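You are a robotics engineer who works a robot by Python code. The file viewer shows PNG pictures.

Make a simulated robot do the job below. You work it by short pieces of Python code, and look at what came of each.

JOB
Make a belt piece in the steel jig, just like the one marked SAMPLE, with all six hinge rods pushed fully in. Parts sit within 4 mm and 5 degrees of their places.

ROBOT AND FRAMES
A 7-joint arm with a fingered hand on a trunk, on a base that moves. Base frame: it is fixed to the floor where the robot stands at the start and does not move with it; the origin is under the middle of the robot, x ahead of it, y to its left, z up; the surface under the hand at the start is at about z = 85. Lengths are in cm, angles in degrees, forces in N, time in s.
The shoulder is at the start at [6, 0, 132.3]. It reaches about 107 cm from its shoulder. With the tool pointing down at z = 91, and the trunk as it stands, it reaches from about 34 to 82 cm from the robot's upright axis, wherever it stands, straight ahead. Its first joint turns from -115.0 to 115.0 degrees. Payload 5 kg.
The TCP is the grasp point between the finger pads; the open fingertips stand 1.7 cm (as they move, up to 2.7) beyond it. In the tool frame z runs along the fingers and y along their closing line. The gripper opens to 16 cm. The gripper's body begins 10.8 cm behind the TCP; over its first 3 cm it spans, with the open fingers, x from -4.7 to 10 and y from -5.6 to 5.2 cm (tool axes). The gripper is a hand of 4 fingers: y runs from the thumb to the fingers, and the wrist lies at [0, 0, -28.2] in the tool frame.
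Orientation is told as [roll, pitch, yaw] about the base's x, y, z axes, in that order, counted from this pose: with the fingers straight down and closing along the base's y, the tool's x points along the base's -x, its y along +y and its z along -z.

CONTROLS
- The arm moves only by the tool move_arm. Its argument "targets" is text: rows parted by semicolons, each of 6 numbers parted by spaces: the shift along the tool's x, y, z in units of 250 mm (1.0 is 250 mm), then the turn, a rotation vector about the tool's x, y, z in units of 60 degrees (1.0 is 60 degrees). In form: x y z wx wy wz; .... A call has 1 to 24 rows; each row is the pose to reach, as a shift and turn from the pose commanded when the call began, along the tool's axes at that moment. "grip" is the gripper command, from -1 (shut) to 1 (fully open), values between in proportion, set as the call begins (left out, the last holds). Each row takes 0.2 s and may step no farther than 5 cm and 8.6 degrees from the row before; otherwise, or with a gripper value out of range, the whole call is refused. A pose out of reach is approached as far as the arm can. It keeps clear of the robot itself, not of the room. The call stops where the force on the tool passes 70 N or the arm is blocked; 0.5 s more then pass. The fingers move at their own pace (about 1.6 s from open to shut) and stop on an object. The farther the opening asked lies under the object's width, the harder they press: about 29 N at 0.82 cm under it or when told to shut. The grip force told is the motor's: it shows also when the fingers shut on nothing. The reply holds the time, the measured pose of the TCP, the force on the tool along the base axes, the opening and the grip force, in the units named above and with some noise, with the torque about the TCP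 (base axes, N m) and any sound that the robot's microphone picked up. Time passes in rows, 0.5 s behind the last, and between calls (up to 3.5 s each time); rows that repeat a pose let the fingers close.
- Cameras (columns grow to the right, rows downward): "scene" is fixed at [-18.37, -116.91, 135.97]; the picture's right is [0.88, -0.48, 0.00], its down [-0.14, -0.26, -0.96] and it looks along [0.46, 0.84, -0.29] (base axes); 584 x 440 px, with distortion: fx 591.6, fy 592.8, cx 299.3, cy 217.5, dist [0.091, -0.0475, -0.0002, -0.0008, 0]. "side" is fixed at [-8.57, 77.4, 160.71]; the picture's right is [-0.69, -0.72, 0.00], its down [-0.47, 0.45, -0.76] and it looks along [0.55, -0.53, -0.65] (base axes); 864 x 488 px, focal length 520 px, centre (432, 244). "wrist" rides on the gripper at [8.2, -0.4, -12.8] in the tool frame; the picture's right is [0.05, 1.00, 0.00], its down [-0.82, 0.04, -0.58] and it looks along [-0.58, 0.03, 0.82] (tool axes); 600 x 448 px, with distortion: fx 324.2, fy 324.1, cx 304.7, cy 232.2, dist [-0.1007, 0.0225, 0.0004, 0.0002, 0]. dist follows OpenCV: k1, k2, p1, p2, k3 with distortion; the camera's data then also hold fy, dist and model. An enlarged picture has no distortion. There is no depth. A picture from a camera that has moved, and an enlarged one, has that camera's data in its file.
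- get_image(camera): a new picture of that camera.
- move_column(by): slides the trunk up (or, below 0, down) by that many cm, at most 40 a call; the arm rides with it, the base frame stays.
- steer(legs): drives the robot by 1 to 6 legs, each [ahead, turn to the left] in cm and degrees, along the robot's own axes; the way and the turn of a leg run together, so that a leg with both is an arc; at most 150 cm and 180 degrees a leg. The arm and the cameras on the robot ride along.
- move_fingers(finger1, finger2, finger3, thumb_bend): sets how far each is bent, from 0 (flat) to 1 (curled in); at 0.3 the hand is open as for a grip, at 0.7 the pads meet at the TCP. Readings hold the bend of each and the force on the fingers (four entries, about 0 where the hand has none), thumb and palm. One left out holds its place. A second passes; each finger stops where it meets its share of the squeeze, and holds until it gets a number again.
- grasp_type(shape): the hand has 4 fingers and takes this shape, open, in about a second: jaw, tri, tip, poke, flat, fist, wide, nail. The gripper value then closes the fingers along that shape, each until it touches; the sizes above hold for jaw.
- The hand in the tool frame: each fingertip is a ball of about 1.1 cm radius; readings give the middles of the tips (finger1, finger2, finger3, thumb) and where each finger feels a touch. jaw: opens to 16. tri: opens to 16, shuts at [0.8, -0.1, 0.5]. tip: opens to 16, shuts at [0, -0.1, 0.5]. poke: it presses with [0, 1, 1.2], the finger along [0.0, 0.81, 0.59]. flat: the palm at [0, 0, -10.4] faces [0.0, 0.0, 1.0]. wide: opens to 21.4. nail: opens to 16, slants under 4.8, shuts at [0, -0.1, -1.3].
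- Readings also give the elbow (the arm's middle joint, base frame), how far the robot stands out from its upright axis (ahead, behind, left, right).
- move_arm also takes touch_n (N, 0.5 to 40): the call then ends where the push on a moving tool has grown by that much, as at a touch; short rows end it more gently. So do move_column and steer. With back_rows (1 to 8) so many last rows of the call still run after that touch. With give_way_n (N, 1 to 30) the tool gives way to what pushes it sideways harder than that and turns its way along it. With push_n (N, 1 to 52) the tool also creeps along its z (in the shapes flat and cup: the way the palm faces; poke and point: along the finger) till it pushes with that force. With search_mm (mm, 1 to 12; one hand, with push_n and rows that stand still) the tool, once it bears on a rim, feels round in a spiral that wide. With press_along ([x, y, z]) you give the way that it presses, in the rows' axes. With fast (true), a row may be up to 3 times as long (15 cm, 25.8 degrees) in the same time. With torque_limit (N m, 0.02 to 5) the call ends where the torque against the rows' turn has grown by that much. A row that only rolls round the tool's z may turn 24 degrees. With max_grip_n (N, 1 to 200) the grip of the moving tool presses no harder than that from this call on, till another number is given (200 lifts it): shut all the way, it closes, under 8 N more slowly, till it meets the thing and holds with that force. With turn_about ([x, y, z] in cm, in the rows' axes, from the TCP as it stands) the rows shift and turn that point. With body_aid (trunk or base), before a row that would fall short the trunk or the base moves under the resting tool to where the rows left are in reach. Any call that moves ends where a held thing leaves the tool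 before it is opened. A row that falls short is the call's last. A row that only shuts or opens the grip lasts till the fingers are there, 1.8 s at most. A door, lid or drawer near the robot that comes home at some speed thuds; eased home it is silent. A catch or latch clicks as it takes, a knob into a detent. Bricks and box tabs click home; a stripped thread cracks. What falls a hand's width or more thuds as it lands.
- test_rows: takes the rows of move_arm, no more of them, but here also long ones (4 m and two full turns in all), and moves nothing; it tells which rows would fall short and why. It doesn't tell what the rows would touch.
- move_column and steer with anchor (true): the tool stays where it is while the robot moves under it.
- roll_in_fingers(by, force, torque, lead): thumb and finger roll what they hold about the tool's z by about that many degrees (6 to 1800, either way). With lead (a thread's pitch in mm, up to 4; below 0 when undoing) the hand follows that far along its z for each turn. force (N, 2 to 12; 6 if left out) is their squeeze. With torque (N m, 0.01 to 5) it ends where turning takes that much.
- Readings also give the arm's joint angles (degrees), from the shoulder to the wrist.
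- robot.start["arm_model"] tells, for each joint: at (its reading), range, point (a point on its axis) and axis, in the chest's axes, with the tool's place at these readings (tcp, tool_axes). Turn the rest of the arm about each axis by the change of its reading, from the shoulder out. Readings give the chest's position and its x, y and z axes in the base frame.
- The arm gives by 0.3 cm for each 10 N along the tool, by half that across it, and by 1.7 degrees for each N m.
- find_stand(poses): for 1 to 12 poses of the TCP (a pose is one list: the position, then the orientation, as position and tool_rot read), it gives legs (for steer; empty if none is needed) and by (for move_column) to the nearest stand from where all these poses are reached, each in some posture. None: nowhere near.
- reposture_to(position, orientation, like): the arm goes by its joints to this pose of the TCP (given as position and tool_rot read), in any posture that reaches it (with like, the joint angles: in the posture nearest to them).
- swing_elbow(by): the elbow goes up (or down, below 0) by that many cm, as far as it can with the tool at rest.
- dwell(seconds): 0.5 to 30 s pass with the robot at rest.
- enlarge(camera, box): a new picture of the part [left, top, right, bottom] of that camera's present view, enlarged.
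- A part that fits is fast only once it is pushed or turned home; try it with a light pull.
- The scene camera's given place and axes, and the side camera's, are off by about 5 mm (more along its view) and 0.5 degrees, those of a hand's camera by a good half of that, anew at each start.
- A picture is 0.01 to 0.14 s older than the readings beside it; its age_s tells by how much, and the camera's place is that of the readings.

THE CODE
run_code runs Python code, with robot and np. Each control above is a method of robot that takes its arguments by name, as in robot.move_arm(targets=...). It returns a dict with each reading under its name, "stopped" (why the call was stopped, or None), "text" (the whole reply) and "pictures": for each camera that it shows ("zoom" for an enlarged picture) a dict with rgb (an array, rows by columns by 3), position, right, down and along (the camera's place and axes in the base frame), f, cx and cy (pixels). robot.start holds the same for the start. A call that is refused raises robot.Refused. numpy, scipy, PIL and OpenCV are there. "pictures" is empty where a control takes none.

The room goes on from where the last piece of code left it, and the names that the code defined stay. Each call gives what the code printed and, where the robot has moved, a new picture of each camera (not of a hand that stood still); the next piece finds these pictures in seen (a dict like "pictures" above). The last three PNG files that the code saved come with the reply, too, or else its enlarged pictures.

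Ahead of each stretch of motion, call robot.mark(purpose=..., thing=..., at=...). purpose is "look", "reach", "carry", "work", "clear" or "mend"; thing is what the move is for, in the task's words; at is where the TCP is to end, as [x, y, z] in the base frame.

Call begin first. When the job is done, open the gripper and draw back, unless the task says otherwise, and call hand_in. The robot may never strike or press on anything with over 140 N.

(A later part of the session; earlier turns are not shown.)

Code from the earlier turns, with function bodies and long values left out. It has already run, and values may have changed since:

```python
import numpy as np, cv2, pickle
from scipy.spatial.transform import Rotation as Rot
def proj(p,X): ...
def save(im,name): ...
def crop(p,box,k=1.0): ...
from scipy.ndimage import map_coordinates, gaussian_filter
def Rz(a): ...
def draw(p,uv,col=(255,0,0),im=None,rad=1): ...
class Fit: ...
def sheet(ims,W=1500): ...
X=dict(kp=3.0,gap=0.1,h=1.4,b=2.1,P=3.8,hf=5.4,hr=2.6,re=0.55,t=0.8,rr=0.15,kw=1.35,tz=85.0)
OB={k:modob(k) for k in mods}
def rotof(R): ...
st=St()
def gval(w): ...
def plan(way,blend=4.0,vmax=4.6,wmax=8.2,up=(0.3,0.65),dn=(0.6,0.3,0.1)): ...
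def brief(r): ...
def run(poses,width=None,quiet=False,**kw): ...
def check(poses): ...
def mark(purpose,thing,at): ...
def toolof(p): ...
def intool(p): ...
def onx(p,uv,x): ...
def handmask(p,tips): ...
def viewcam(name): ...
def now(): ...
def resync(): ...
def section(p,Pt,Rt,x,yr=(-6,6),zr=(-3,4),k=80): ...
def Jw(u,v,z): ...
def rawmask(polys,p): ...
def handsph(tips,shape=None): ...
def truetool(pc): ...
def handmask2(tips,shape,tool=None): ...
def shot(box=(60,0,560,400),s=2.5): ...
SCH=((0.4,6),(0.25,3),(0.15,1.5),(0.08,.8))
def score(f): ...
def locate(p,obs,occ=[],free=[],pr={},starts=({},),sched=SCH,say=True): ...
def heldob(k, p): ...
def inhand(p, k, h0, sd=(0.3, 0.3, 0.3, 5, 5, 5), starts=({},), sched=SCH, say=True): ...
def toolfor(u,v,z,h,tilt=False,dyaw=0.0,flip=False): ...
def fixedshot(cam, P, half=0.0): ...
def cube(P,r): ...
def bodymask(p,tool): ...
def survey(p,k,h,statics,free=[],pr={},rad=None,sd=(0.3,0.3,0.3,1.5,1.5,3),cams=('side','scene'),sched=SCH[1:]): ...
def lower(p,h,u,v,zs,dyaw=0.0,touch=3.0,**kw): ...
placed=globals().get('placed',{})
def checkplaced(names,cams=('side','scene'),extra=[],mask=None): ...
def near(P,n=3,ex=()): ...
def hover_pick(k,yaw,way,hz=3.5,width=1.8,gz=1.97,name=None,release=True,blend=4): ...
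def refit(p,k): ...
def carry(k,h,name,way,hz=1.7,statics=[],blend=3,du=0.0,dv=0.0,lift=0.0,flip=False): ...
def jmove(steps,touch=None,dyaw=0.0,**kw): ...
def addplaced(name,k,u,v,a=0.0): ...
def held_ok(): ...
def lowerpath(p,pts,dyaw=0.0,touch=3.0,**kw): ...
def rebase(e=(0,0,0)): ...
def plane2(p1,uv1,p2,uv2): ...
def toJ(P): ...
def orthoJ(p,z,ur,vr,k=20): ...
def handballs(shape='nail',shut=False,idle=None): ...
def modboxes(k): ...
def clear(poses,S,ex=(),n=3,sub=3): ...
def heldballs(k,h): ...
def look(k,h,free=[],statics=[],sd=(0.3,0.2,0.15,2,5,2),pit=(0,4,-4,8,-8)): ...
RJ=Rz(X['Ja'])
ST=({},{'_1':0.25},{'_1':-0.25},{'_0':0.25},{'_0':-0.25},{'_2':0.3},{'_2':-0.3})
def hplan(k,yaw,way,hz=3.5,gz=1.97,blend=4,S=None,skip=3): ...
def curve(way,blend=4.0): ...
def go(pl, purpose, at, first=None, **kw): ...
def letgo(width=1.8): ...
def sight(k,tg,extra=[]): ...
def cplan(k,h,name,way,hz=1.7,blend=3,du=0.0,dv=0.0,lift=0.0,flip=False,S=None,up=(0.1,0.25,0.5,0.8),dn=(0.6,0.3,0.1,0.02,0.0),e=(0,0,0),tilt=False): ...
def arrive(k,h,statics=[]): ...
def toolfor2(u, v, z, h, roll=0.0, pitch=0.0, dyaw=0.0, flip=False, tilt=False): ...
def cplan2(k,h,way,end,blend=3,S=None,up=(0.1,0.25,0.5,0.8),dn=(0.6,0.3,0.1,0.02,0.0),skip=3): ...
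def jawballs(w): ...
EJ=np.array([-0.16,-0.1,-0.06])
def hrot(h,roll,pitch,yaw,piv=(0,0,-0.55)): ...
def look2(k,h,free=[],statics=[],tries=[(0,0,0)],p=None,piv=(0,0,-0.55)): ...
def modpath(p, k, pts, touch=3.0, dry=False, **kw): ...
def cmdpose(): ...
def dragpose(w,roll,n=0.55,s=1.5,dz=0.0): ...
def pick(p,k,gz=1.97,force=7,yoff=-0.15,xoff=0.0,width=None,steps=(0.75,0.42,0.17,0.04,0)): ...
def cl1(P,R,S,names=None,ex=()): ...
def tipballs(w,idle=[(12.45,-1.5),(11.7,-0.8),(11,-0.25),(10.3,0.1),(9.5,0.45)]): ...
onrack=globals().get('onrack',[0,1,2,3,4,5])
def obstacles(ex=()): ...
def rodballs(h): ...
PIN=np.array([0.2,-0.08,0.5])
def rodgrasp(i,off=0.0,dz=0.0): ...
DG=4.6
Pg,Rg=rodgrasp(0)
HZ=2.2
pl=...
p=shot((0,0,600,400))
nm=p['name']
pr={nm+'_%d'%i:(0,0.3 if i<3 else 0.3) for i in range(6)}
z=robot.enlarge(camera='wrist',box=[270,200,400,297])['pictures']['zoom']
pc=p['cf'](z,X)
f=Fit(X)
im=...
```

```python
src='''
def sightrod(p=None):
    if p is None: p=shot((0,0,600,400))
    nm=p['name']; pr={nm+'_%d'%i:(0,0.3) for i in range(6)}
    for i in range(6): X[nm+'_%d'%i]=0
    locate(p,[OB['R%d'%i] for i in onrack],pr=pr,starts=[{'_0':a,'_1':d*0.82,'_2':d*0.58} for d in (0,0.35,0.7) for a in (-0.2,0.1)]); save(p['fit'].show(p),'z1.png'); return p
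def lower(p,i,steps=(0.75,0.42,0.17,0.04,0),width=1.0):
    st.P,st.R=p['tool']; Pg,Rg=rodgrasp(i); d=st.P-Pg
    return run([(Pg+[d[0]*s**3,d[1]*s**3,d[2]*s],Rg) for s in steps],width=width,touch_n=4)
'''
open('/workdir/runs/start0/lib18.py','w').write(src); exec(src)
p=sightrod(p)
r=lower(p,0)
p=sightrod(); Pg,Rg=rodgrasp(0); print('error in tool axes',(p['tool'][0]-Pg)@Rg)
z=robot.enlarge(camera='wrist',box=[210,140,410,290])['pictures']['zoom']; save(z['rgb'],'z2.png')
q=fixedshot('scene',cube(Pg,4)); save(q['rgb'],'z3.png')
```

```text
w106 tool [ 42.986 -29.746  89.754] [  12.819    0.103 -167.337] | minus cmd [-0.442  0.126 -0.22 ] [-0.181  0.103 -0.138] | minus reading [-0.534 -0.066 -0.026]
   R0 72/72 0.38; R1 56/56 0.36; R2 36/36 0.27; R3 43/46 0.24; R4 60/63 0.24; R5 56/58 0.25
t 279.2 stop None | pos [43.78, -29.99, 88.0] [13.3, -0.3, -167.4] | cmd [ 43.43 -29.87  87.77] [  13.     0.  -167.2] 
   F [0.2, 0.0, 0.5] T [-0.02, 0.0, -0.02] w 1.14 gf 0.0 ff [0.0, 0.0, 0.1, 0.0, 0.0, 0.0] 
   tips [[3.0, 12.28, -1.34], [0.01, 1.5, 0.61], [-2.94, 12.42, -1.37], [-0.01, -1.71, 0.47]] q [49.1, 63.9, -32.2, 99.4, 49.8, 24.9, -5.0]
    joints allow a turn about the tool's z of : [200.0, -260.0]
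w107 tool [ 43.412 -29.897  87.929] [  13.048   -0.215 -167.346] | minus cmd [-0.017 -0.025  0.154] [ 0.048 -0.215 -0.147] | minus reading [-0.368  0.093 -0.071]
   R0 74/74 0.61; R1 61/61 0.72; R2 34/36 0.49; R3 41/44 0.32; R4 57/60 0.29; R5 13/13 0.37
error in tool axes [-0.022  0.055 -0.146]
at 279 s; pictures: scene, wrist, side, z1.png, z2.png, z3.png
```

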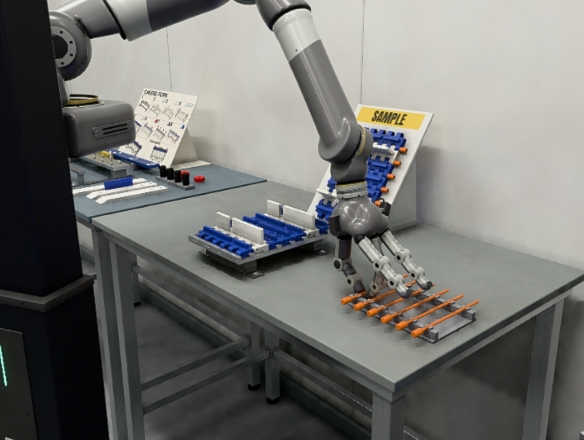

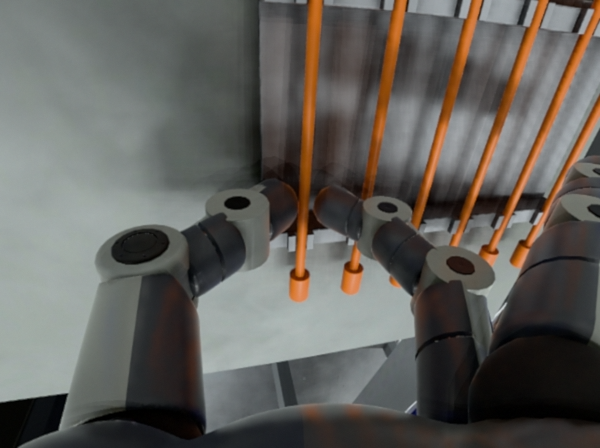

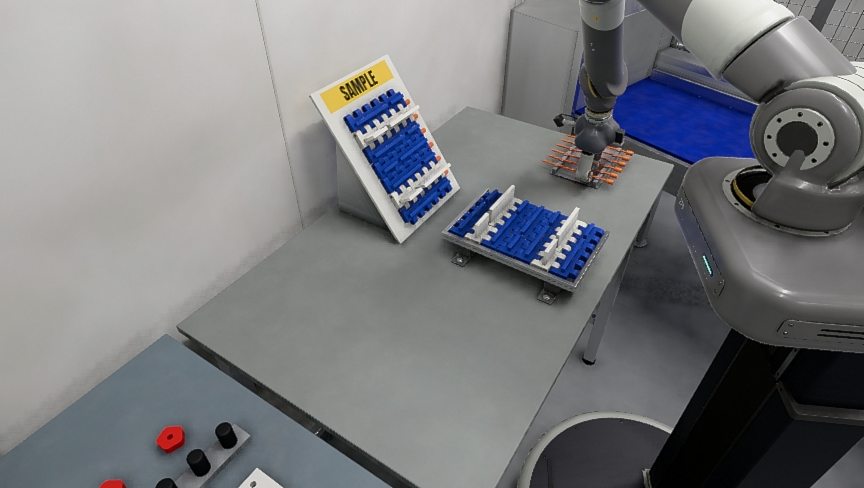

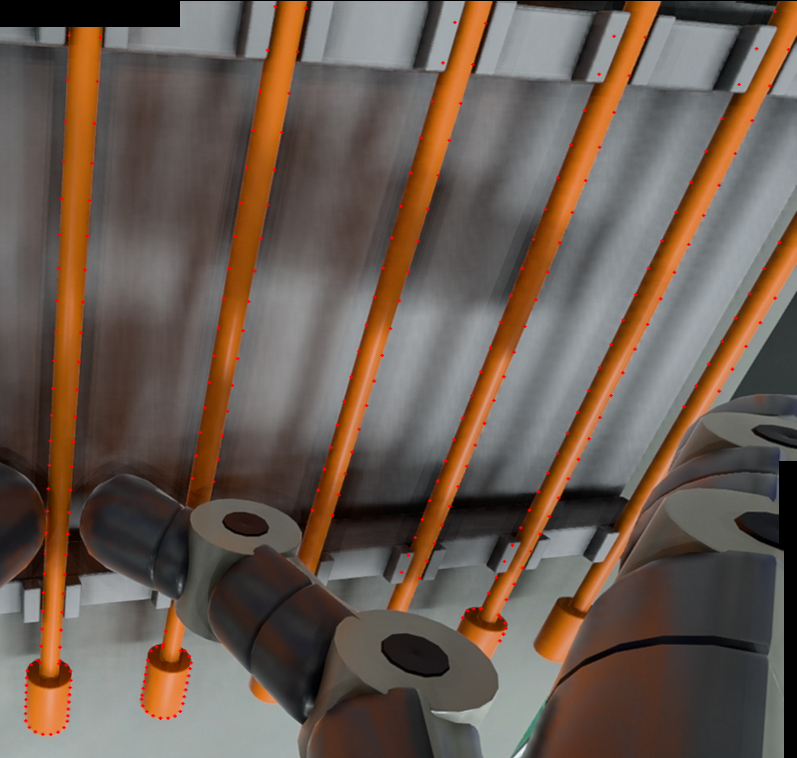

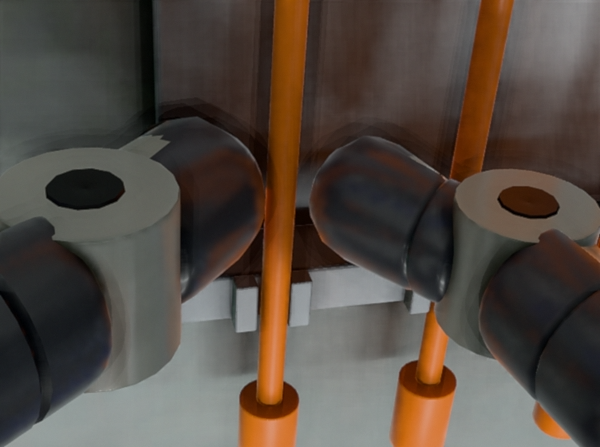

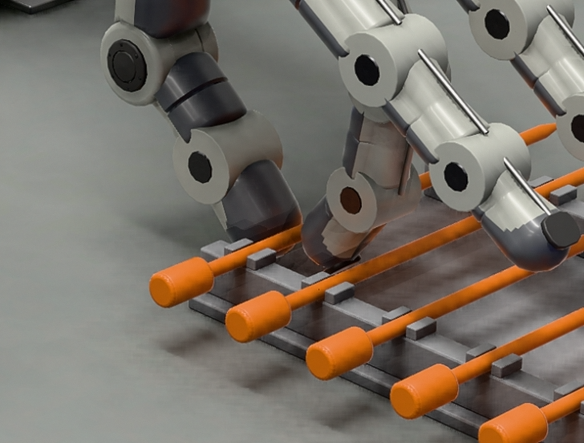

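```python
st.P,st.R=p['tool']
r=run([(Pg,Rg),(Pg,Rg)],width=0,max_grip_n=9)
p=shot((0,0,600,400)); nm=p['name']; pr={nm+'_%d'%i:(0,0.3) for i in range(6)}
locate(p,[OB['R%d'%i] for i in onrack[1:]],pr=pr,starts=[{'_0':a,'_1':d*0.82,'_2':d*0.58} for d in (0,0.35,0.7) for a in (-0.2,0.1)]); print('error in tool axes',(p['tool'][0]-Pg)@Rg)
h=inhand(p,'R0',[DG-0.2,-0.08,-0.5,0,0,180],sd=(0.3,0.3,0.2,0.1,2,2)); save(p['hfit'].show(p,pad=150),'z1.png')
z=robot.enlarge(camera='wrist',box=[210,140,410,290])['pictures']['zoom']; save(z['rgb'],'z2.png')
q=fixedshot('scene',cube(Pg,4)); save(q['rgb'],'z3.png')
```

```text
t 280.1 stop None | pos [43.95, -29.84, 87.71] [13.3, -0.3, -167.4] | cmd [ 43.43 -29.87  87.77] [  13.     0.  -167.2] 
   F [-0.2, -0.6, 0.4] T [0.02, 0.01, 0.01] w 0.41 gf 8.9 ff [0.1, 2.9, 0.1, 0.0, 2.9, 0.0] 
   tips [[3.07, 12.24, -1.36], [0.01, 1.1, 0.57], [-3.04, 12.12, -1.12], [0.06, -1.44, 0.4]] q [49.1, 64.1, -32.1, 99.3, 49.8, 24.9, -4.9]
    touch : [None, [-0.01, 0.18, 0.45], None, [-0.01, -0.35, 0.48]]
    joints allow a turn about the tool's z of : [200.0, -260.0]
w108 tool [ 43.408 -29.899  87.714] [  13.203   -0.239 -167.358] | minus cmd [-0.021 -0.027 -0.061] [ 0.203 -0.239 -0.159] | minus reading [-0.542 -0.059  0.004]
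   R1 57/57 0.48; R2 35/37 0.39; R3 41/44 0.28; R4 57/60 0.27; R5 13/13 0.26
error in tool axes [-0.026  0.007  0.064]
w108 in hand [  4.373  -0.07   -0.477  -0.     -0.173 180.019] sd [0.148 0.014 0.138 0.1   1.533 0.102] 69 / 69 0.41 px
at 280 s; pictures: scene, wrist, side, z1.png, z2.png, z3.png
```

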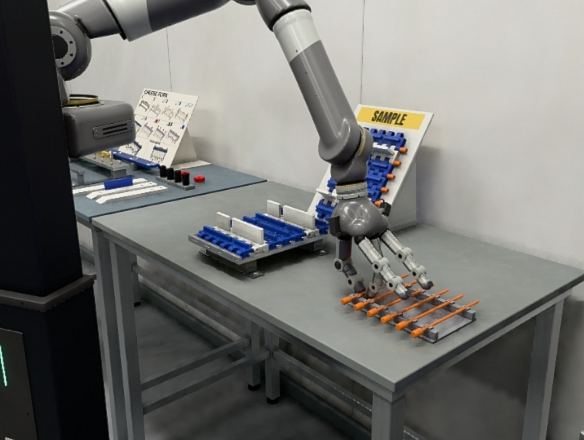

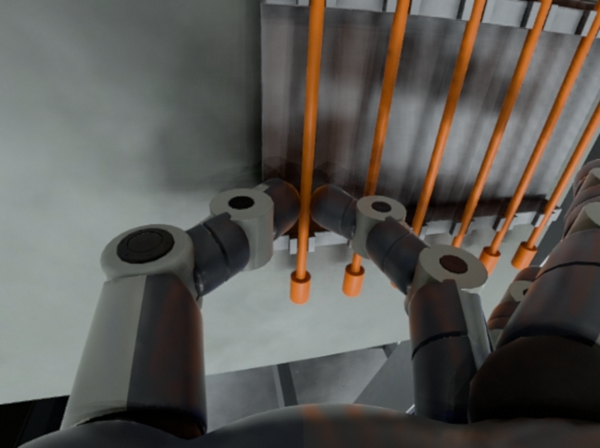

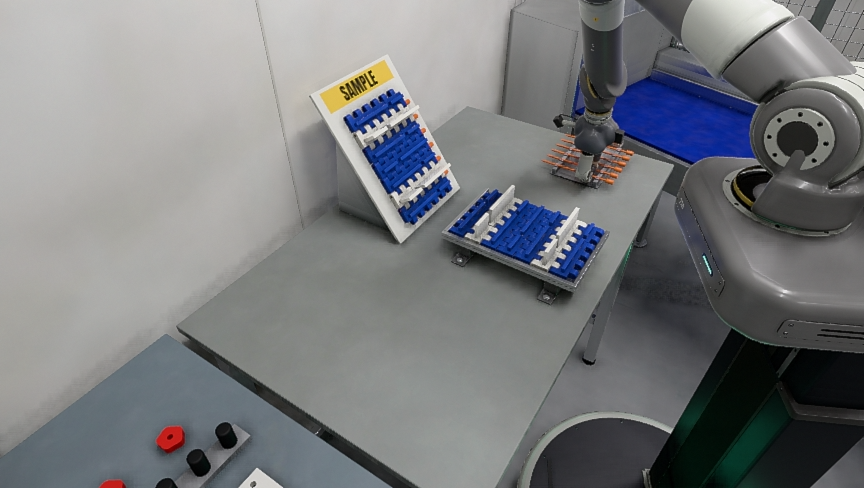

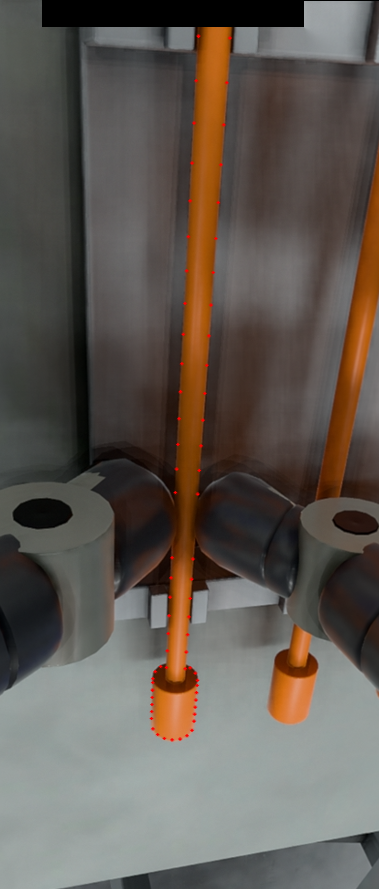

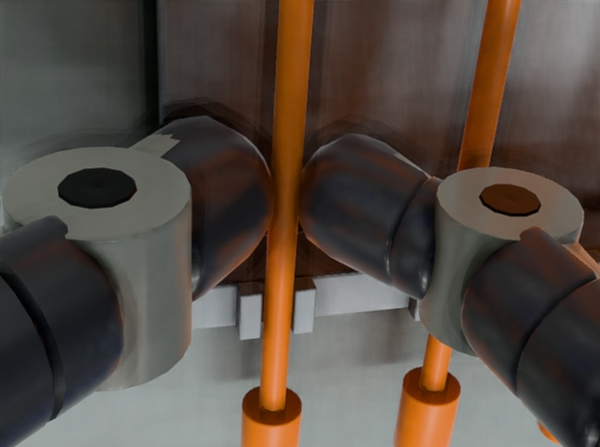

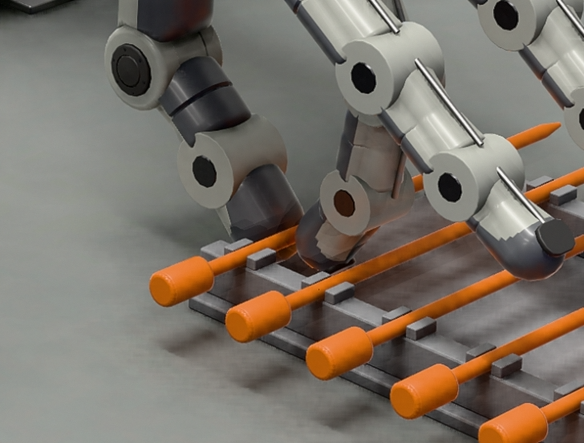

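```python
src='''
ZH=0.725; UB=8.95
def holeV(j,deep=False):
    a=X['%dRv'%(j+1)]-X['P']/2; b=X['%dRv'%j]+X['P']/2
    c=X['%dLv'%(j+1)]-X['P']/2; d=X['%dLv'%j]+X['P']/2
    return (a+b+0.5*(c+d))/3 if deep else a
def rodplan(p,i,j,tipu=10.6,e=(0.35,0,-0.15)):
    k='R%d'%i; st.P,st.R=p['tool']; R,t=heldob(k,p)[1](X)
    D=Rz(X['Ja']+180-np.degrees(np.arctan2(R[1,0],R[0,0])))
    Pe=Jw(tipu+X['rl'],holeV(j),ZH)+D@(st.P-t)-np.array(e); Re=D@st.R
    P1=st.P+[0,0,4.2]; P2=Pe+RJ@[1.2,0,0.4]
    return plan([(P1,st.R),(P2,Rz(-4)@Re),(Pe,Re)],blend=[2.0,1.0],up=(0.06,0.15,0.3,0.55,0.8),dn=(0.6,0.3,0.12,0.03,0.0)),Pe,Re
'''
open('/workdir/runs/start0/lib19.py','w').write(src); exec(src)
print([ (round(holeV(j),2),round(holeV(j,True),2)) for j in range(6)])
pl,Pe,Re=rodplan(p,0,3)
for P,R in pl: print(np.round(toJ(P),2),np.round(rotof(R),1),np.round(toJ(P+R@[13.4,-0.08,0.5]),1))
clear(pl[2:],tipballs(0.15),('R0',),n=4); clear(pl[2:],rodballs(h),('R0',),n=4); check(pl)
for j in range(6):
    P0=Pe+RJ@[0,holeV(j)-holeV(3),0]; u0=toJ(P0)[0]
    print(j,end=' '); clear([(P0,Re),(P0+RJ@[13.3-u0,0,0],Re)],tipballs(0.15),('R0',),n=3)
    print('  push',end=' '); clear([(P0,Re),(P0+RJ@[11.85-u0,0,0],Re)],tipballs(0.3,idle=[(12.45,-1.5),(12.1,-1.1)]),('R0',),n=3)
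    check([(P0,Re),(P0+RJ@[11.85-u0,0,0],Re)])
```

```text
[(np.float64(-9.5), np.float64(-9.57)), (np.float64(-5.69), np.float64(-5.72)), (np.float64(-1.95), np.float64(-1.93)), (np.float64(1.84), np.float64(1.83)), (np.float64(5.65), np.float64(5.63)), (np.float64(9.53), np.float64(9.49))]
[33.78 -2.42 -2.02] [  13.2   -0.2 -167.4] [33.8 11.  -2.6]
[33.78 -2.42 -1.35] [  13.2   -0.2 -167.4] [33.8 11.  -1.9]
[33.78 -2.42 -0.01] [  13.2   -0.2 -167.3] [33.8 11.  -0.6]
[33.39 -2.24  1.33] [  13.2   -0.2 -163.5] [32.5 11.1  0.8]
[32.75 -1.95  1.77] [  13.2   -0.2 -157.1] [30.4 11.2  1.2]
[31.96 -1.6   1.88] [  13.2   -0.2 -149.2] [27.8 11.2  1.3]
[31.16 -1.24  1.86] [  13.2   -0.2 -141.2] [25.3 10.8  1.3]
[30.36 -0.88  1.85] [  13.2   -0.2 -133.3] [22.9 10.3  1.3]
[29.57 -0.52  1.83] [  13.2   -0.2 -125.3] [20.6  9.5  1.3]
[28.77 -0.17  1.81] [  13.2   -0.2 -117.4] [18.6  8.5  1.3]
[27.98  0.19  1.8 ] [  13.2   -0.2 -109.5] [16.7  7.4  1.2]
[27.18  0.55  1.78] [  13.2   -0.2 -101.5] [15.   6.1  1.2]
[26.39  0.91  1.76] [ 13.2  -0.2 -93.6] [13.5  4.7  1.2]
[25.54  1.25  1.72] [ 13.2  -0.2 -85.6] [12.3  3.2  1.2]
[24.83  1.41  1.6 ] [ 13.2  -0.2 -80.9] [11.5  2.3  1. ]
[24.31  1.46  1.45] [ 13.2  -0.2 -78.5] [10.9  1.8  0.9]
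[24.03  1.46  1.36] [ 13.2  -0.2 -77.6] [10.6  1.6  0.8]
[23.96  1.46  1.34] [ 13.2  -0.2 -77.3] [10.6  1.5  0.8]
[23.96  1.46  1.34] [ 13.2  -0.2 -77.3] [10.6  1.5  0.8]
   clearance: rack post 1.22 (row 0.0, at [ 0.  -1.4  0.4]); rack bar 1.54 (row 0.0, at [ 0.  -1.4  0.4]); R1 1.74 (row 0.0, at [0.  1.2 0.6]); rack plate 2.57 (row 0.0, at [ 0.  -1.4  0.4])
   clearance: plate 0.86 (row 15.0, at [13.2 -0.1  0.4]); lug 1.03 (row 15.0, at [13.2 -0.1  0.4]); 4R 1.60 (row 15.0, at [13.2 -0.1  0.4]); 3R 1.61 (row 15.0, at [13.2 -0.1  0.4])
19 rows: every row is in reach
0    clearance: 3R 0.94 (row 1.0, at [3.  9.5 0.4]); lug 1.14 (row 1.0, at [3.  9.5 0.4]); 4R 1.70 (row 1.0, at [3.  9.5 0.4])
  push    clearance: plate 0.63 (row 1.0, at [ 0.  -1.4  0.4]); lug 0.71 (row 1.0, at [ 0.  -1.4  0.4]); rail 0.92 (row 1.0, at [ 0.6 -2.9 -1.7])
2 rows: every row is in reach
1    clearance: 4R 0.96 (row 1.0, at [3.  9.5 0.4]); lug 1.14 (row 1.0, at [3.  9.5 0.4]); 5R 1.30 (row 1.0, at [ 3.  12.4 -1.5])
  push    clearance: 5R 0.50 (row 1.0, at [ 3.  12.4 -1.5]); plate 0.63 (row 1.0, at [ 0.  -1.4  0.4]); lug 0.71 (row 1.0, at [ 0.  -1.4  0.4])
2 rows: every row is in reach
2    clearance: 5R 0.72 (row 1.0, at [ 3.  10.5 -1.3]); lug 1.14 (row 1.0, at [3.  9.5 0.4]); 6R 1.73 (row 1.0, at [ 3.  10.3  0.1])
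  push    clearance: 5R -0.06 (row 1.0, at [ 3.  11.5 -2. ]); plate 0.63 (row 1.0, at [ 0.  -1.4  0.4]); lug 0.71 (row 1.0, at [ 0.  -1.4  0.4])
2 rows: every row is in reach
3    clearance: 6R 0.90 (row 1.0, at [3.  9.5 0.4]); lug 1.14 (row 1.0, at [3.  9.5 0.4]); 5R 1.18 (row 1.0, at [ 3.6  9.  -2.2])
  push    clearance: plate 0.63 (row 1.0, at [ 0.  -1.4  0.4]); lug 0.71 (row 1.0, at [ 0.  -1.4  0.4]); 3R 1.22 (row 1.0, at [ 0.6 -2.9 -1.7])
2 rows: every row is in reach
4    clearance: rail 1.12 (row 1.0, at [3.  9.5 0.4]); 6R 1.87 (row 1.0, at [3.  9.5 0.4]); plate 1.92 (row 1.0, at [3.  9.5 0.4])
  push    clearance: plate 0.63 (row 1.0, at [ 0.  -1.4  0.4]); lug 0.71 (row 1.0, at [ 0.  -1.4  0.4]); 4R 1.25 (row 1.0, at [ 0.6 -2.9 -1.7])
2 rows: every row is in reach
5    clearance: plate 2.05 (row 1.0, at [ 0.  -1.4  0.4]); lug 2.09 (row 1.0, at [ 0.6 -2.8 -1.7]); 5R 2.48 (row 1.0, at [ 0.6 -2.8 -1.7])
  push    clearance: plate 0.63 (row 1.0, at [ 0.  -1.4  0.4]); lug 0.71 (row 1.0, at [ 0.  -1.4  0.4]); 5R 1.10 (row 1.0, at [ 0.6 -2.9 -1.7])
2 rows: every row is in reach
at 280 s; pictures: scene, wrist, side
```

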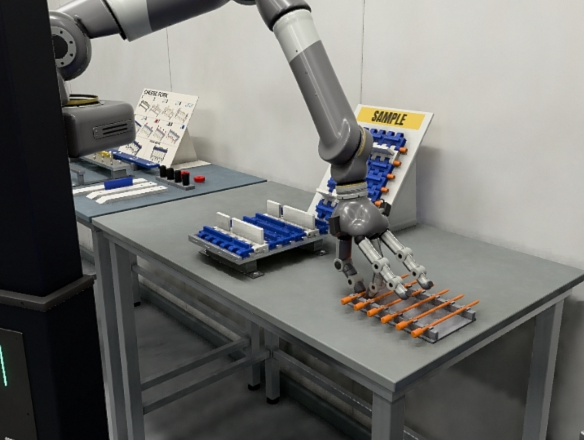

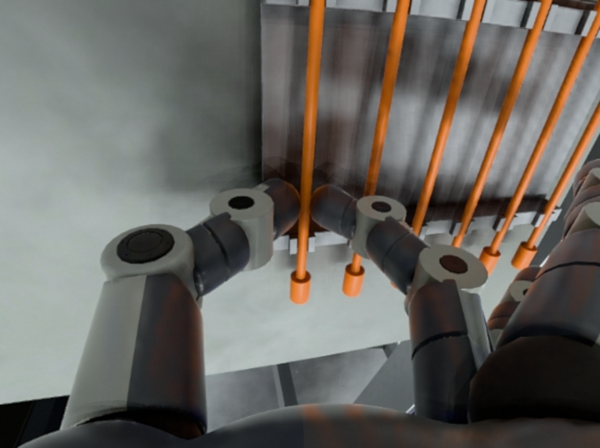

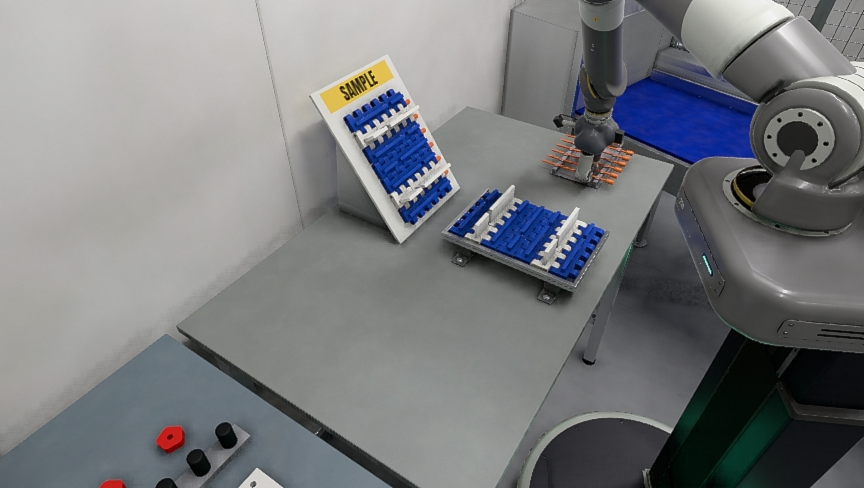

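```python
src='''
def rodpose(nm):
    def pose(X):
        RJ=Rz(X['Ja']); R=RJ@Rz(180+X[nm+'a'])@Rot.from_euler('y',X[nm+'b'],degrees=True).as_matrix()
        m=np.array([X['Jx'],X['Jy'],X['Jz']])+RJ@[X[nm+'u'],X[nm+'v'],X[nm+'z']]
        return R,m-R[:,0]*9.0
    return pose
def orange(p):
    if '_o' not in p:
        im=p['rgb'].astype(np.float32); p['_o']=gaussian_filter(np.clip((im[...,0]-im[...,2])/(im[...,0]+im[...,2]+20)*2.5-0.4,0,1),3)
    return p['_o']
def rodfit(nm,J0,piv=4.6,masked=True,say=True,wide=True,extra=[]):
    # J0: the junction's expected place in the jig's frame; the rod points along -U
    J0=np.array(J0,float); pts=np.array([Jw(J0[0]+du,J0[1]+dv,J0[2]+dz) for du in (3,-min(20,J0[0]-7)) for dv in (-1.8,1.8) for dz in (-1.5,1.5)])
    qs=[fixedshot(c,pts) for c in ('side','scene')]; ob=(OB['R0'][0],rodpose(nm),nm)
    tool=(st.P,st.R); bm=bodymask(dict(tips=st.r['fingertips'],shape=st.r['shape']),tool) if masked else None
    pcs=[q['cf'](q,X) for q in qs]; s=np.r_[np.linspace(-1.6,0,4),np.linspace(1,min(17,J0[0]-9.5),25)] if J0[0]>11 else np.linspace(-1.6,0,4); best=(-1,)
    A=np.arange(-6,6.1,1) if wide else [0]; B=np.arange(-10,10.1,1) if wide else [0]
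    for a in A:
        for b in B:
            d=Rz(180+a)@Rot.from_euler('y',b,degrees=True).as_matrix()[:,0]
            off=np.array([[0,dv,dz] for dv in np.arange(-.6,.61,.2) for dz in np.arange(-.6,.61,.2)])
            Q=J0+[-piv,0,0]+off[:,None,:]+(s-piv)[None,:,None]*d; W=Q@RJ.T+Jw(0,0,0); sc=0
            for q,pc in zip(qs,pcs):
                uv=proj(pc,W); sc=sc+map_coordinates(orange(q),[uv[...,1],uv[...,0]],order=1).sum(1)
            k=sc.argmax()
            if sc[k]>best[0]: best=(sc[k],a,b,J0+[-piv,0,0]+off[k]+(9-piv)*d)
    fr=[nm+c for c in 'uvzab']; res=None
    for du in (0,-0.4,0.4):
        X2=dict(X)
        for k,v in zip(fr,[*(best[3]+[du,0,0]),best[1],best[2]]): X2[k]=float(v)
        f=Fit(X2); f.views=[(q,q['cf'],[ob],[OB['J']]+[OB[n] for n in placed]+extra,bm) for q in qs]; pr={k:(X2[k],0.5 if k[-1] in 'uvz' else (3 if wide else 0.5)) for k in fr}
        for rng,sg in SCH[1:]+SCH[3:]: f.match(rng); f.solve(fr,pr,sig=sg)
        sc=score(f)
        if res is None or sc>res[0]: res=(sc,f)
    f=res[1]
    for k in fr: X[k]=f.X[k]
    R,t=ob[1](X); OB[nm]=ob
    if say:
        print(nm,'junction',toJ(t),'tip',toJ(t+R[:,0]*X['rl']),'yaw %.2f dip %.2f'%(X[nm+'a'],X[nm+'b']),'sd',np.round([f.sd[k] for k in fr],3),['%s %d/%d %.2f'%(m['p']['name'],len(m['idx']),len(m['all']),np.median(np.abs(f.res1(m,f.X)))) for m in f.m if len(m['idx'])])
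        ims=[]
        for q in qs:
            uv=[m['all'] for m in f.m if m['p'] is q]; im=q['rgb'].copy()
            if uv: im=draw(q,np.concatenate(uv),col=(0,255,0))
            ims.append(cv2.resize(im,None,fx=1.3,fy=1.3,interpolation=cv2.INTER_CUBIC))
        save(sheet(ims,1500),'z1.png')
    st.qs=qs; st.f=f; return R,t
'''
open('/workdir/runs/start0/lib20.py','w').write(src); exec(src)
r=go(pl,'carry',Pe+RJ@[-10.6,0,0]); onrack.remove(0)
st.P=st.P+[0.35,0,-0.15]
Rr,tr=rodfit('H3',(10.6+X['rl'],holeV(3),ZH))
```

```text
t 284.1 stop None | pos [45.3, -19.44, 91.23] [13.5, -0.3, -77.2] | cmd [ 45.02 -19.46  91.33] [ 13.2   -0.24 -77.31] 
   F [-0.4, 0.0, 0.7] T [0.04, 0.02, 0.02] w 0.34 gf 9.2 ff [0.0, 6.7, 0.1, 0.0, 6.8, 0.0] 
   tips [[2.98, 9.45, 0.41], [-0.08, 1.0, 0.47], [-2.99, 10.11, 0.36], [0.01, -1.29, 0.42]] q [80.4, 49.9, 7.2, 110.4, 20.3, 13.6, -75.9]
    touch : [None, [-0.01, 0.26, 0.48], None, [-0.02, -0.31, 0.38]]
    joints allow a turn about the tool's z of : [300.0, -170.0]
H3 junction [28.433  1.656  0.968] tip [10.625  1.639  0.866] yaw 0.06 dip 0.33 sd [0.032 0.018 0.024 0.143 0.152] ['side 73/73 0.34', 'scene 50/50 0.31']
at 284 s; pictures: scene, wrist, side, z1.png
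```

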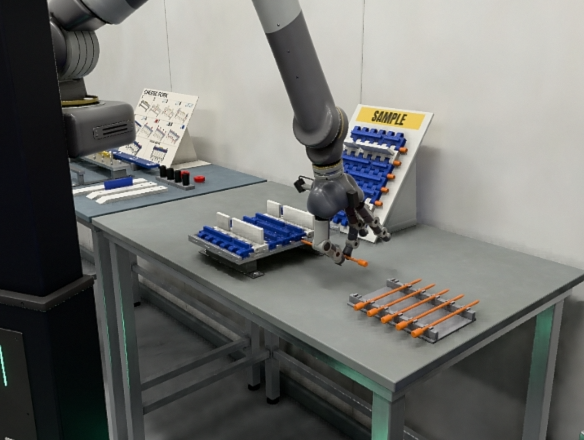

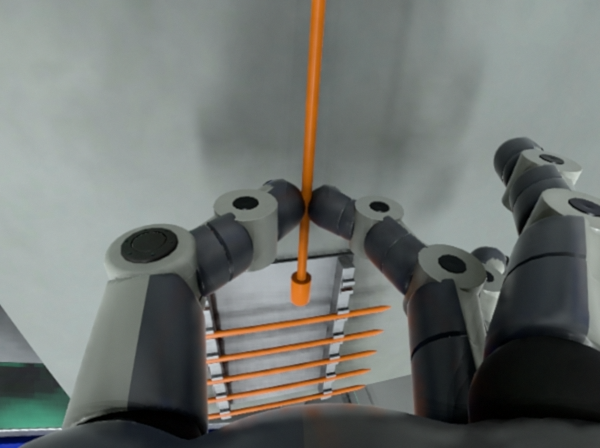

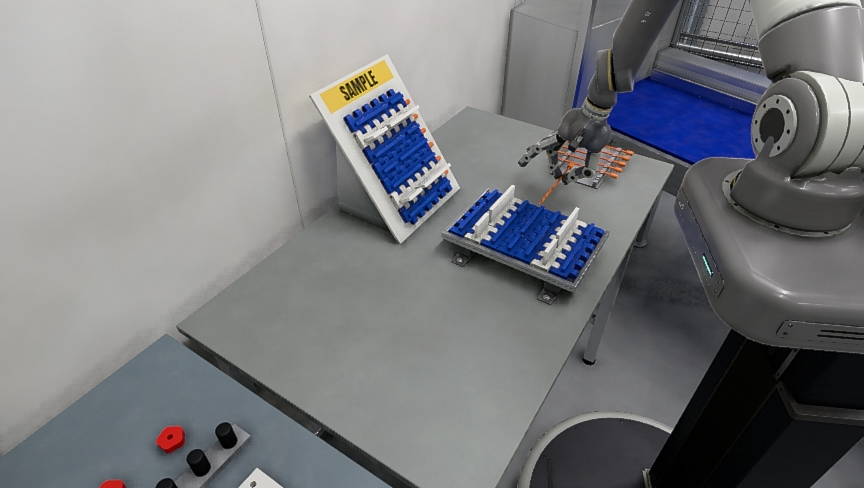

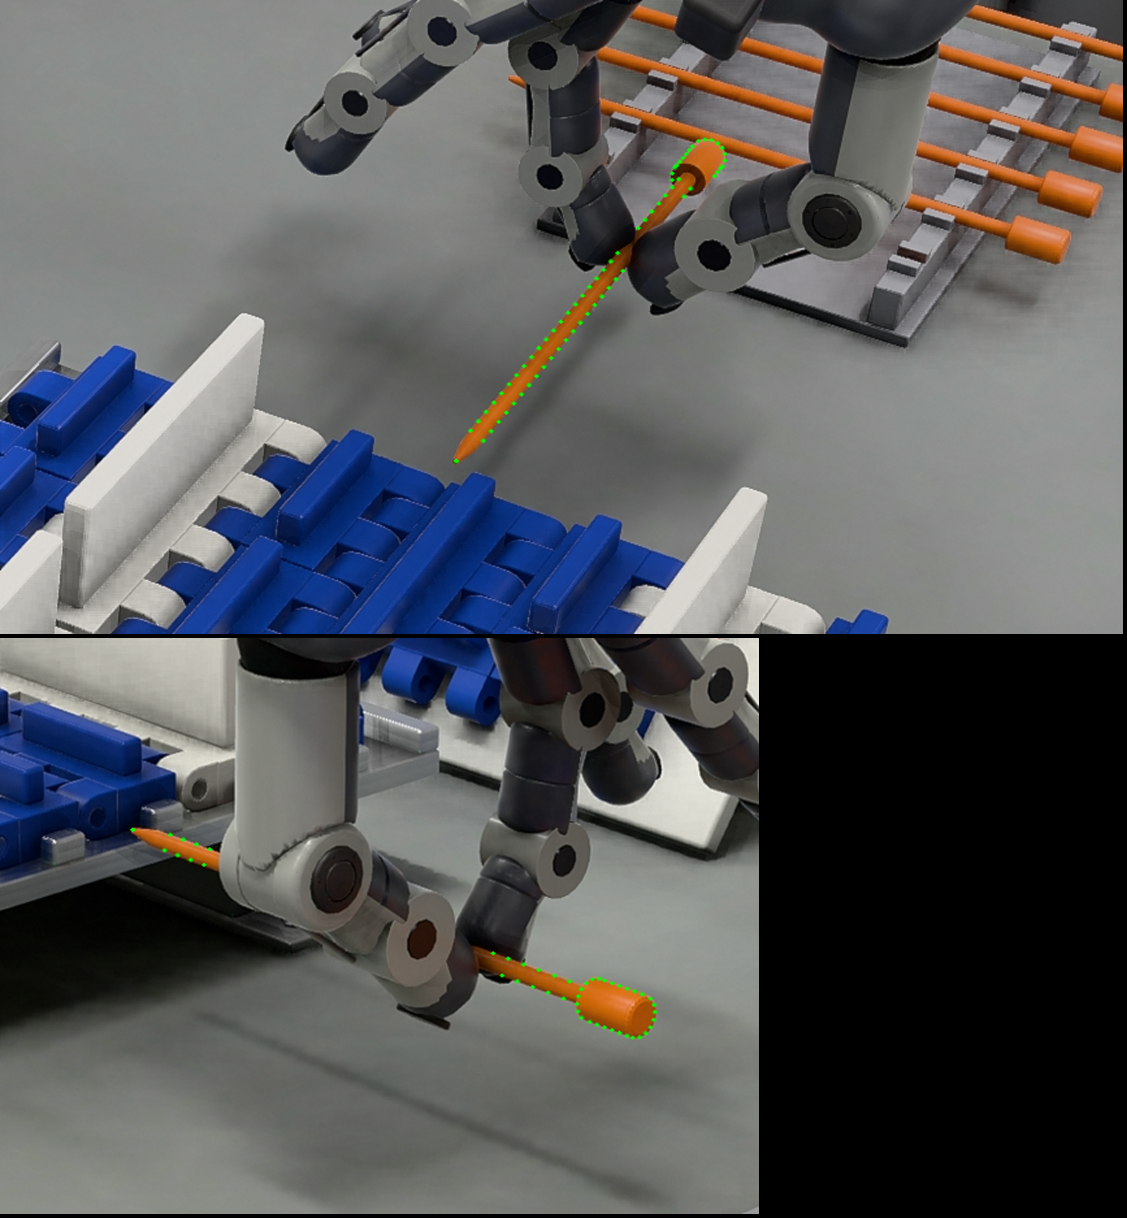

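```python
q=fixedshot('scene',np.array([Jw(9,-11,0),Jw(11,11,2)])); pc=q['cf'](q,X)
an=np.linspace(0,2*np.pi,12,endpoint=False)
P=np.array([Jw(X['%dRu'%(j+1)]+(2.95 if placed['%dR'%(j+1)][1]=='S' else 5.95),holeV(j)+0.42*np.cos(a),ZH+0.42*np.sin(a)) for j in range(6) for a in an])
c=crop(q,[0,0,2000,2000],2.5); pc=q['cf'](c,X); im=draw(c,proj(pc,P),col=(255,255,0),rad=1)
uv=proj(pc,P); lo=(uv.min(0)-60).astype(int).clip(0); hi=(uv.max(0)+80).astype(int)
save(np.clip(im[lo[1]:hi[1],lo[0]:hi[0]].astype(float)*1.4,0,255).astype(np.uint8),'z1.png')
```

```text
at 284 s; pictures: z1.png
```

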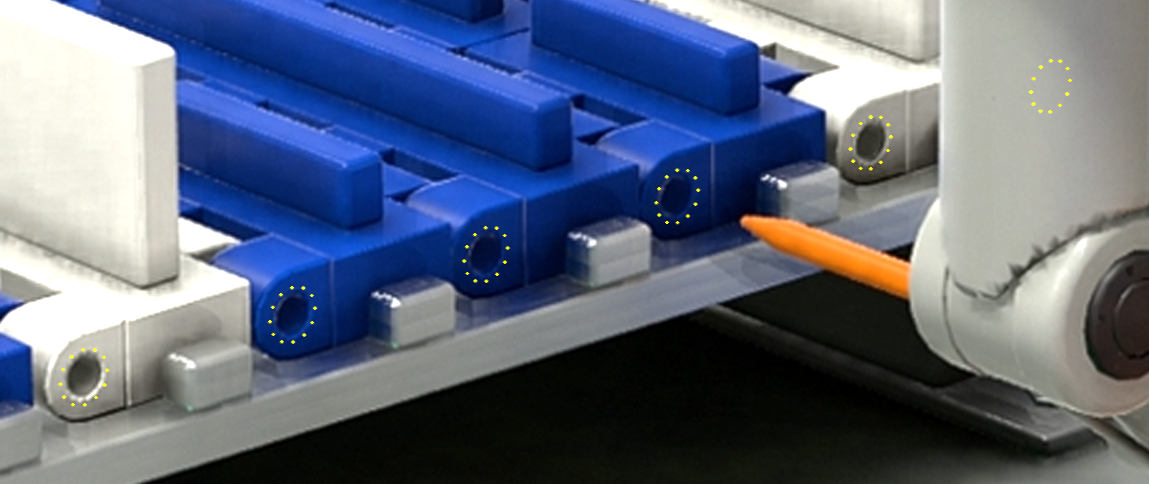

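```python
src='''
def rodposes(R,t,j,tips,dz=0.0,dv=0.0):
    # tool poses that put the rod (now at R,t) level on the hinge's axis with its point at the given U
    x=R[:,0]; g=RJ@[-1,0,0]; ax=np.cross(x,g); D=Rot.from_rotvec(ax).as_matrix(); out=[]
    for u in tips:
        s=np.clip((UB-u)/6,0,1); v=holeV(j)*(1-s)+holeV(j,True)*s
        out.append((Jw(u+X['rl'],v+dv,ZH+dz)+D@(st.P-t),D@st.R))
    return out
'''
open('/workdir/runs/start0/lib21.py','w').write(src); exec(src)
ps=rodposes(Rr,tr,3,[10.1,9.4,8.5,7,5,3,1.3,0.4,0.05,0.0]); print(toJ(ps[-1][0]),rotof(ps[-1][1]))
mark('work',st.thing,ps[-1][0]); r=run(ps,touch_n=3)
Rr,tr=rodfit('H3',(toJ(st.P)[0]+4.45,holeV(3),ZH))
```

```text
[13.41   1.983  0.969] [ 13.202   0.089 -77.368]
t 289.1 stop None | pos [43.11, -8.97, 91.19] [13.5, 0.1, -77.1] | cmd [43.2  -9.06 90.97] [ 13.2    0.09 -77.37] 
   F [-0.9, 0.0, 0.6] T [0.02, -0.01, -0.02] w 0.34 gf 9.2 ff [0.1, 6.7, 0.1, 0.1, 6.9, 0.1] 
   tips [[2.98, 9.45, 0.41], [-0.08, 1.0, 0.47], [-2.99, 10.11, 0.36], [0.01, -1.29, 0.42]] q [75.0, 46.8, 11.4, 122.7, 26.1, 1.4, -68.1]
    touch : [None, [0.04, 0.16, 0.42], None, [-0.03, -0.34, 0.39]]
    joints allow a turn about the tool's z of : [300.0, -290.0]
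H3 junction [17.803  1.687  0.83 ] tip [0.008 1.308 1.41 ] yaw 1.22 dip -1.87 sd [0.041 0.029 0.039 0.205 0.24 ] ['side 54/60 0.78', 'scene 35/39 0.46']
at 289 s; pictures: scene, wrist, side, z1.png
```

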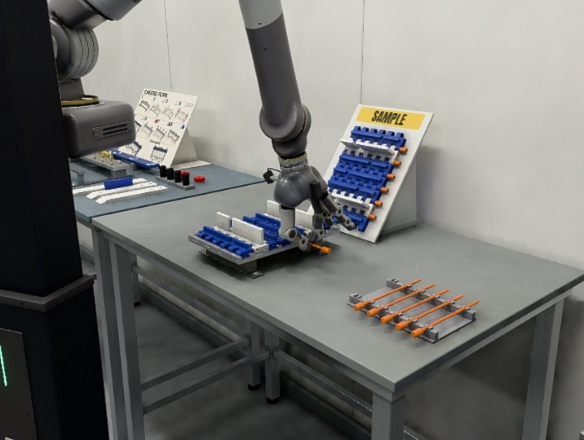

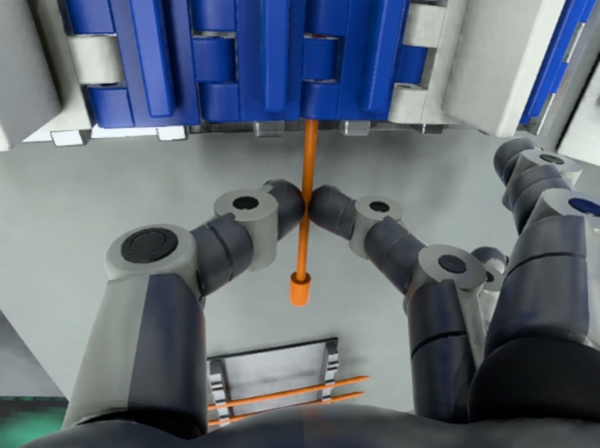

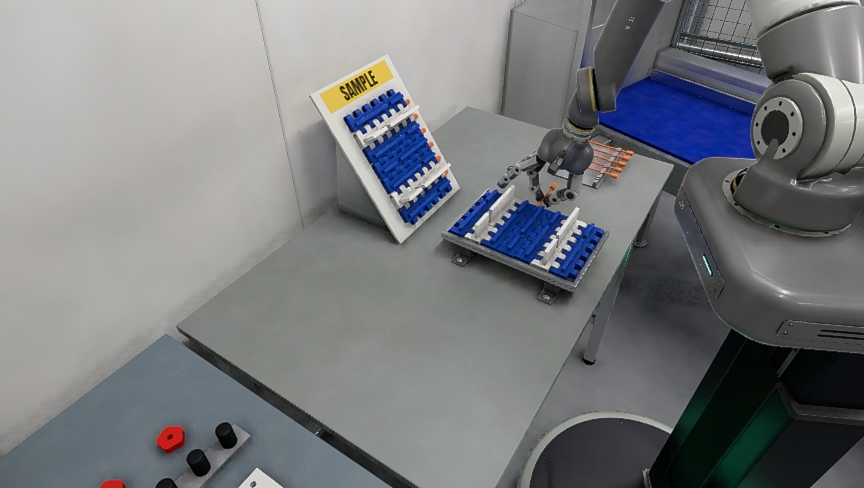

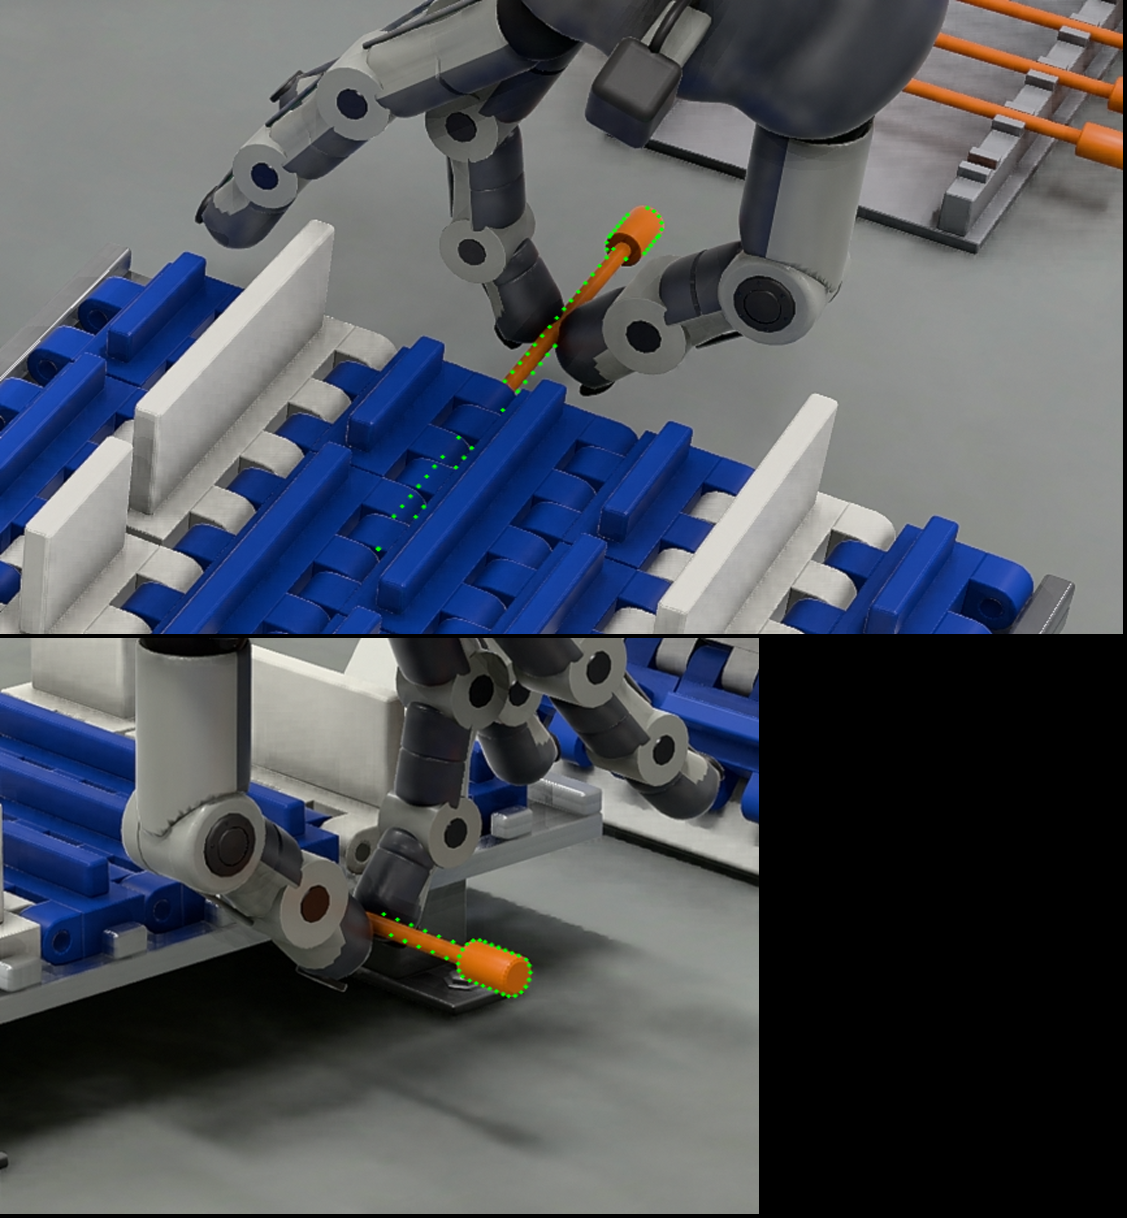

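```python
s=open('/workdir/runs/start0/lib20.py').read()
s=s.replace("tool=(st.P,st.R); bm=bodymask(dict(tips=st.r['fingertips'],shape=st.r['shape']),tool) if masked else None",
"tool=(st.P,st.R); b0=bodymask(dict(tips=st.r['fingertips'],shape=st.r['shape']),tool)\n    def bm(pc,P,uv,o): return b0(pc,P,uv,o)&(((P-Jw(0,0,0))@RJ)[:,0]>9.05)")
s+='''
def atjig(say=True):
    p=shot((0,0,600,400)); obs=[OB['J']]+[OB[n] for n in placed if n[1]=='R']
    locate(p,obs,occ=[OB[n] for n in placed if n[1]=='L'],starts=({},{'_1':0.2},{'_1':-0.2},{'_0':0.2},{'_0':-0.2}),say=say)
    P,R=p['tool']; print('pinch in the jig frame',toJ(P+R@PIN)); save(p['fit'].show(p),'z2.png'); return p
'''
open('/workdir/runs/start0/lib20.py','w').write(s); exec(s)
Rr,tr=rodfit('H3',(17.8,holeV(3),ZH),wide=False)
p=atjig()
```

```text
H3 junction [17.809  1.705  0.799] tip [0.    1.704 0.801] yaw 0.00 dip -0.01 sd [0.042 0.046 0.071 0.295 0.413] ['side 40/41 0.48', 'scene 39/39 0.29']
w109 tool [42.938 -9.199 91.088] [ 13.459   0.147 -77.011] | minus cmd [-0.266 -0.139  0.122] [0.256 0.058 0.357] | minus reading [-0.172 -0.229 -0.102]
   J 77/80 0.79; 2R 67/67 1.20; 3R 62/62 1.01; 4R 67/67 0.96; 6R 34/35 0.93; 1R 31/31 0.63; 5R 50/50 0.44
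pinch in the jig frame [13.285  1.731  0.587]
at 289 s; pictures: z1.png, z2.png
```

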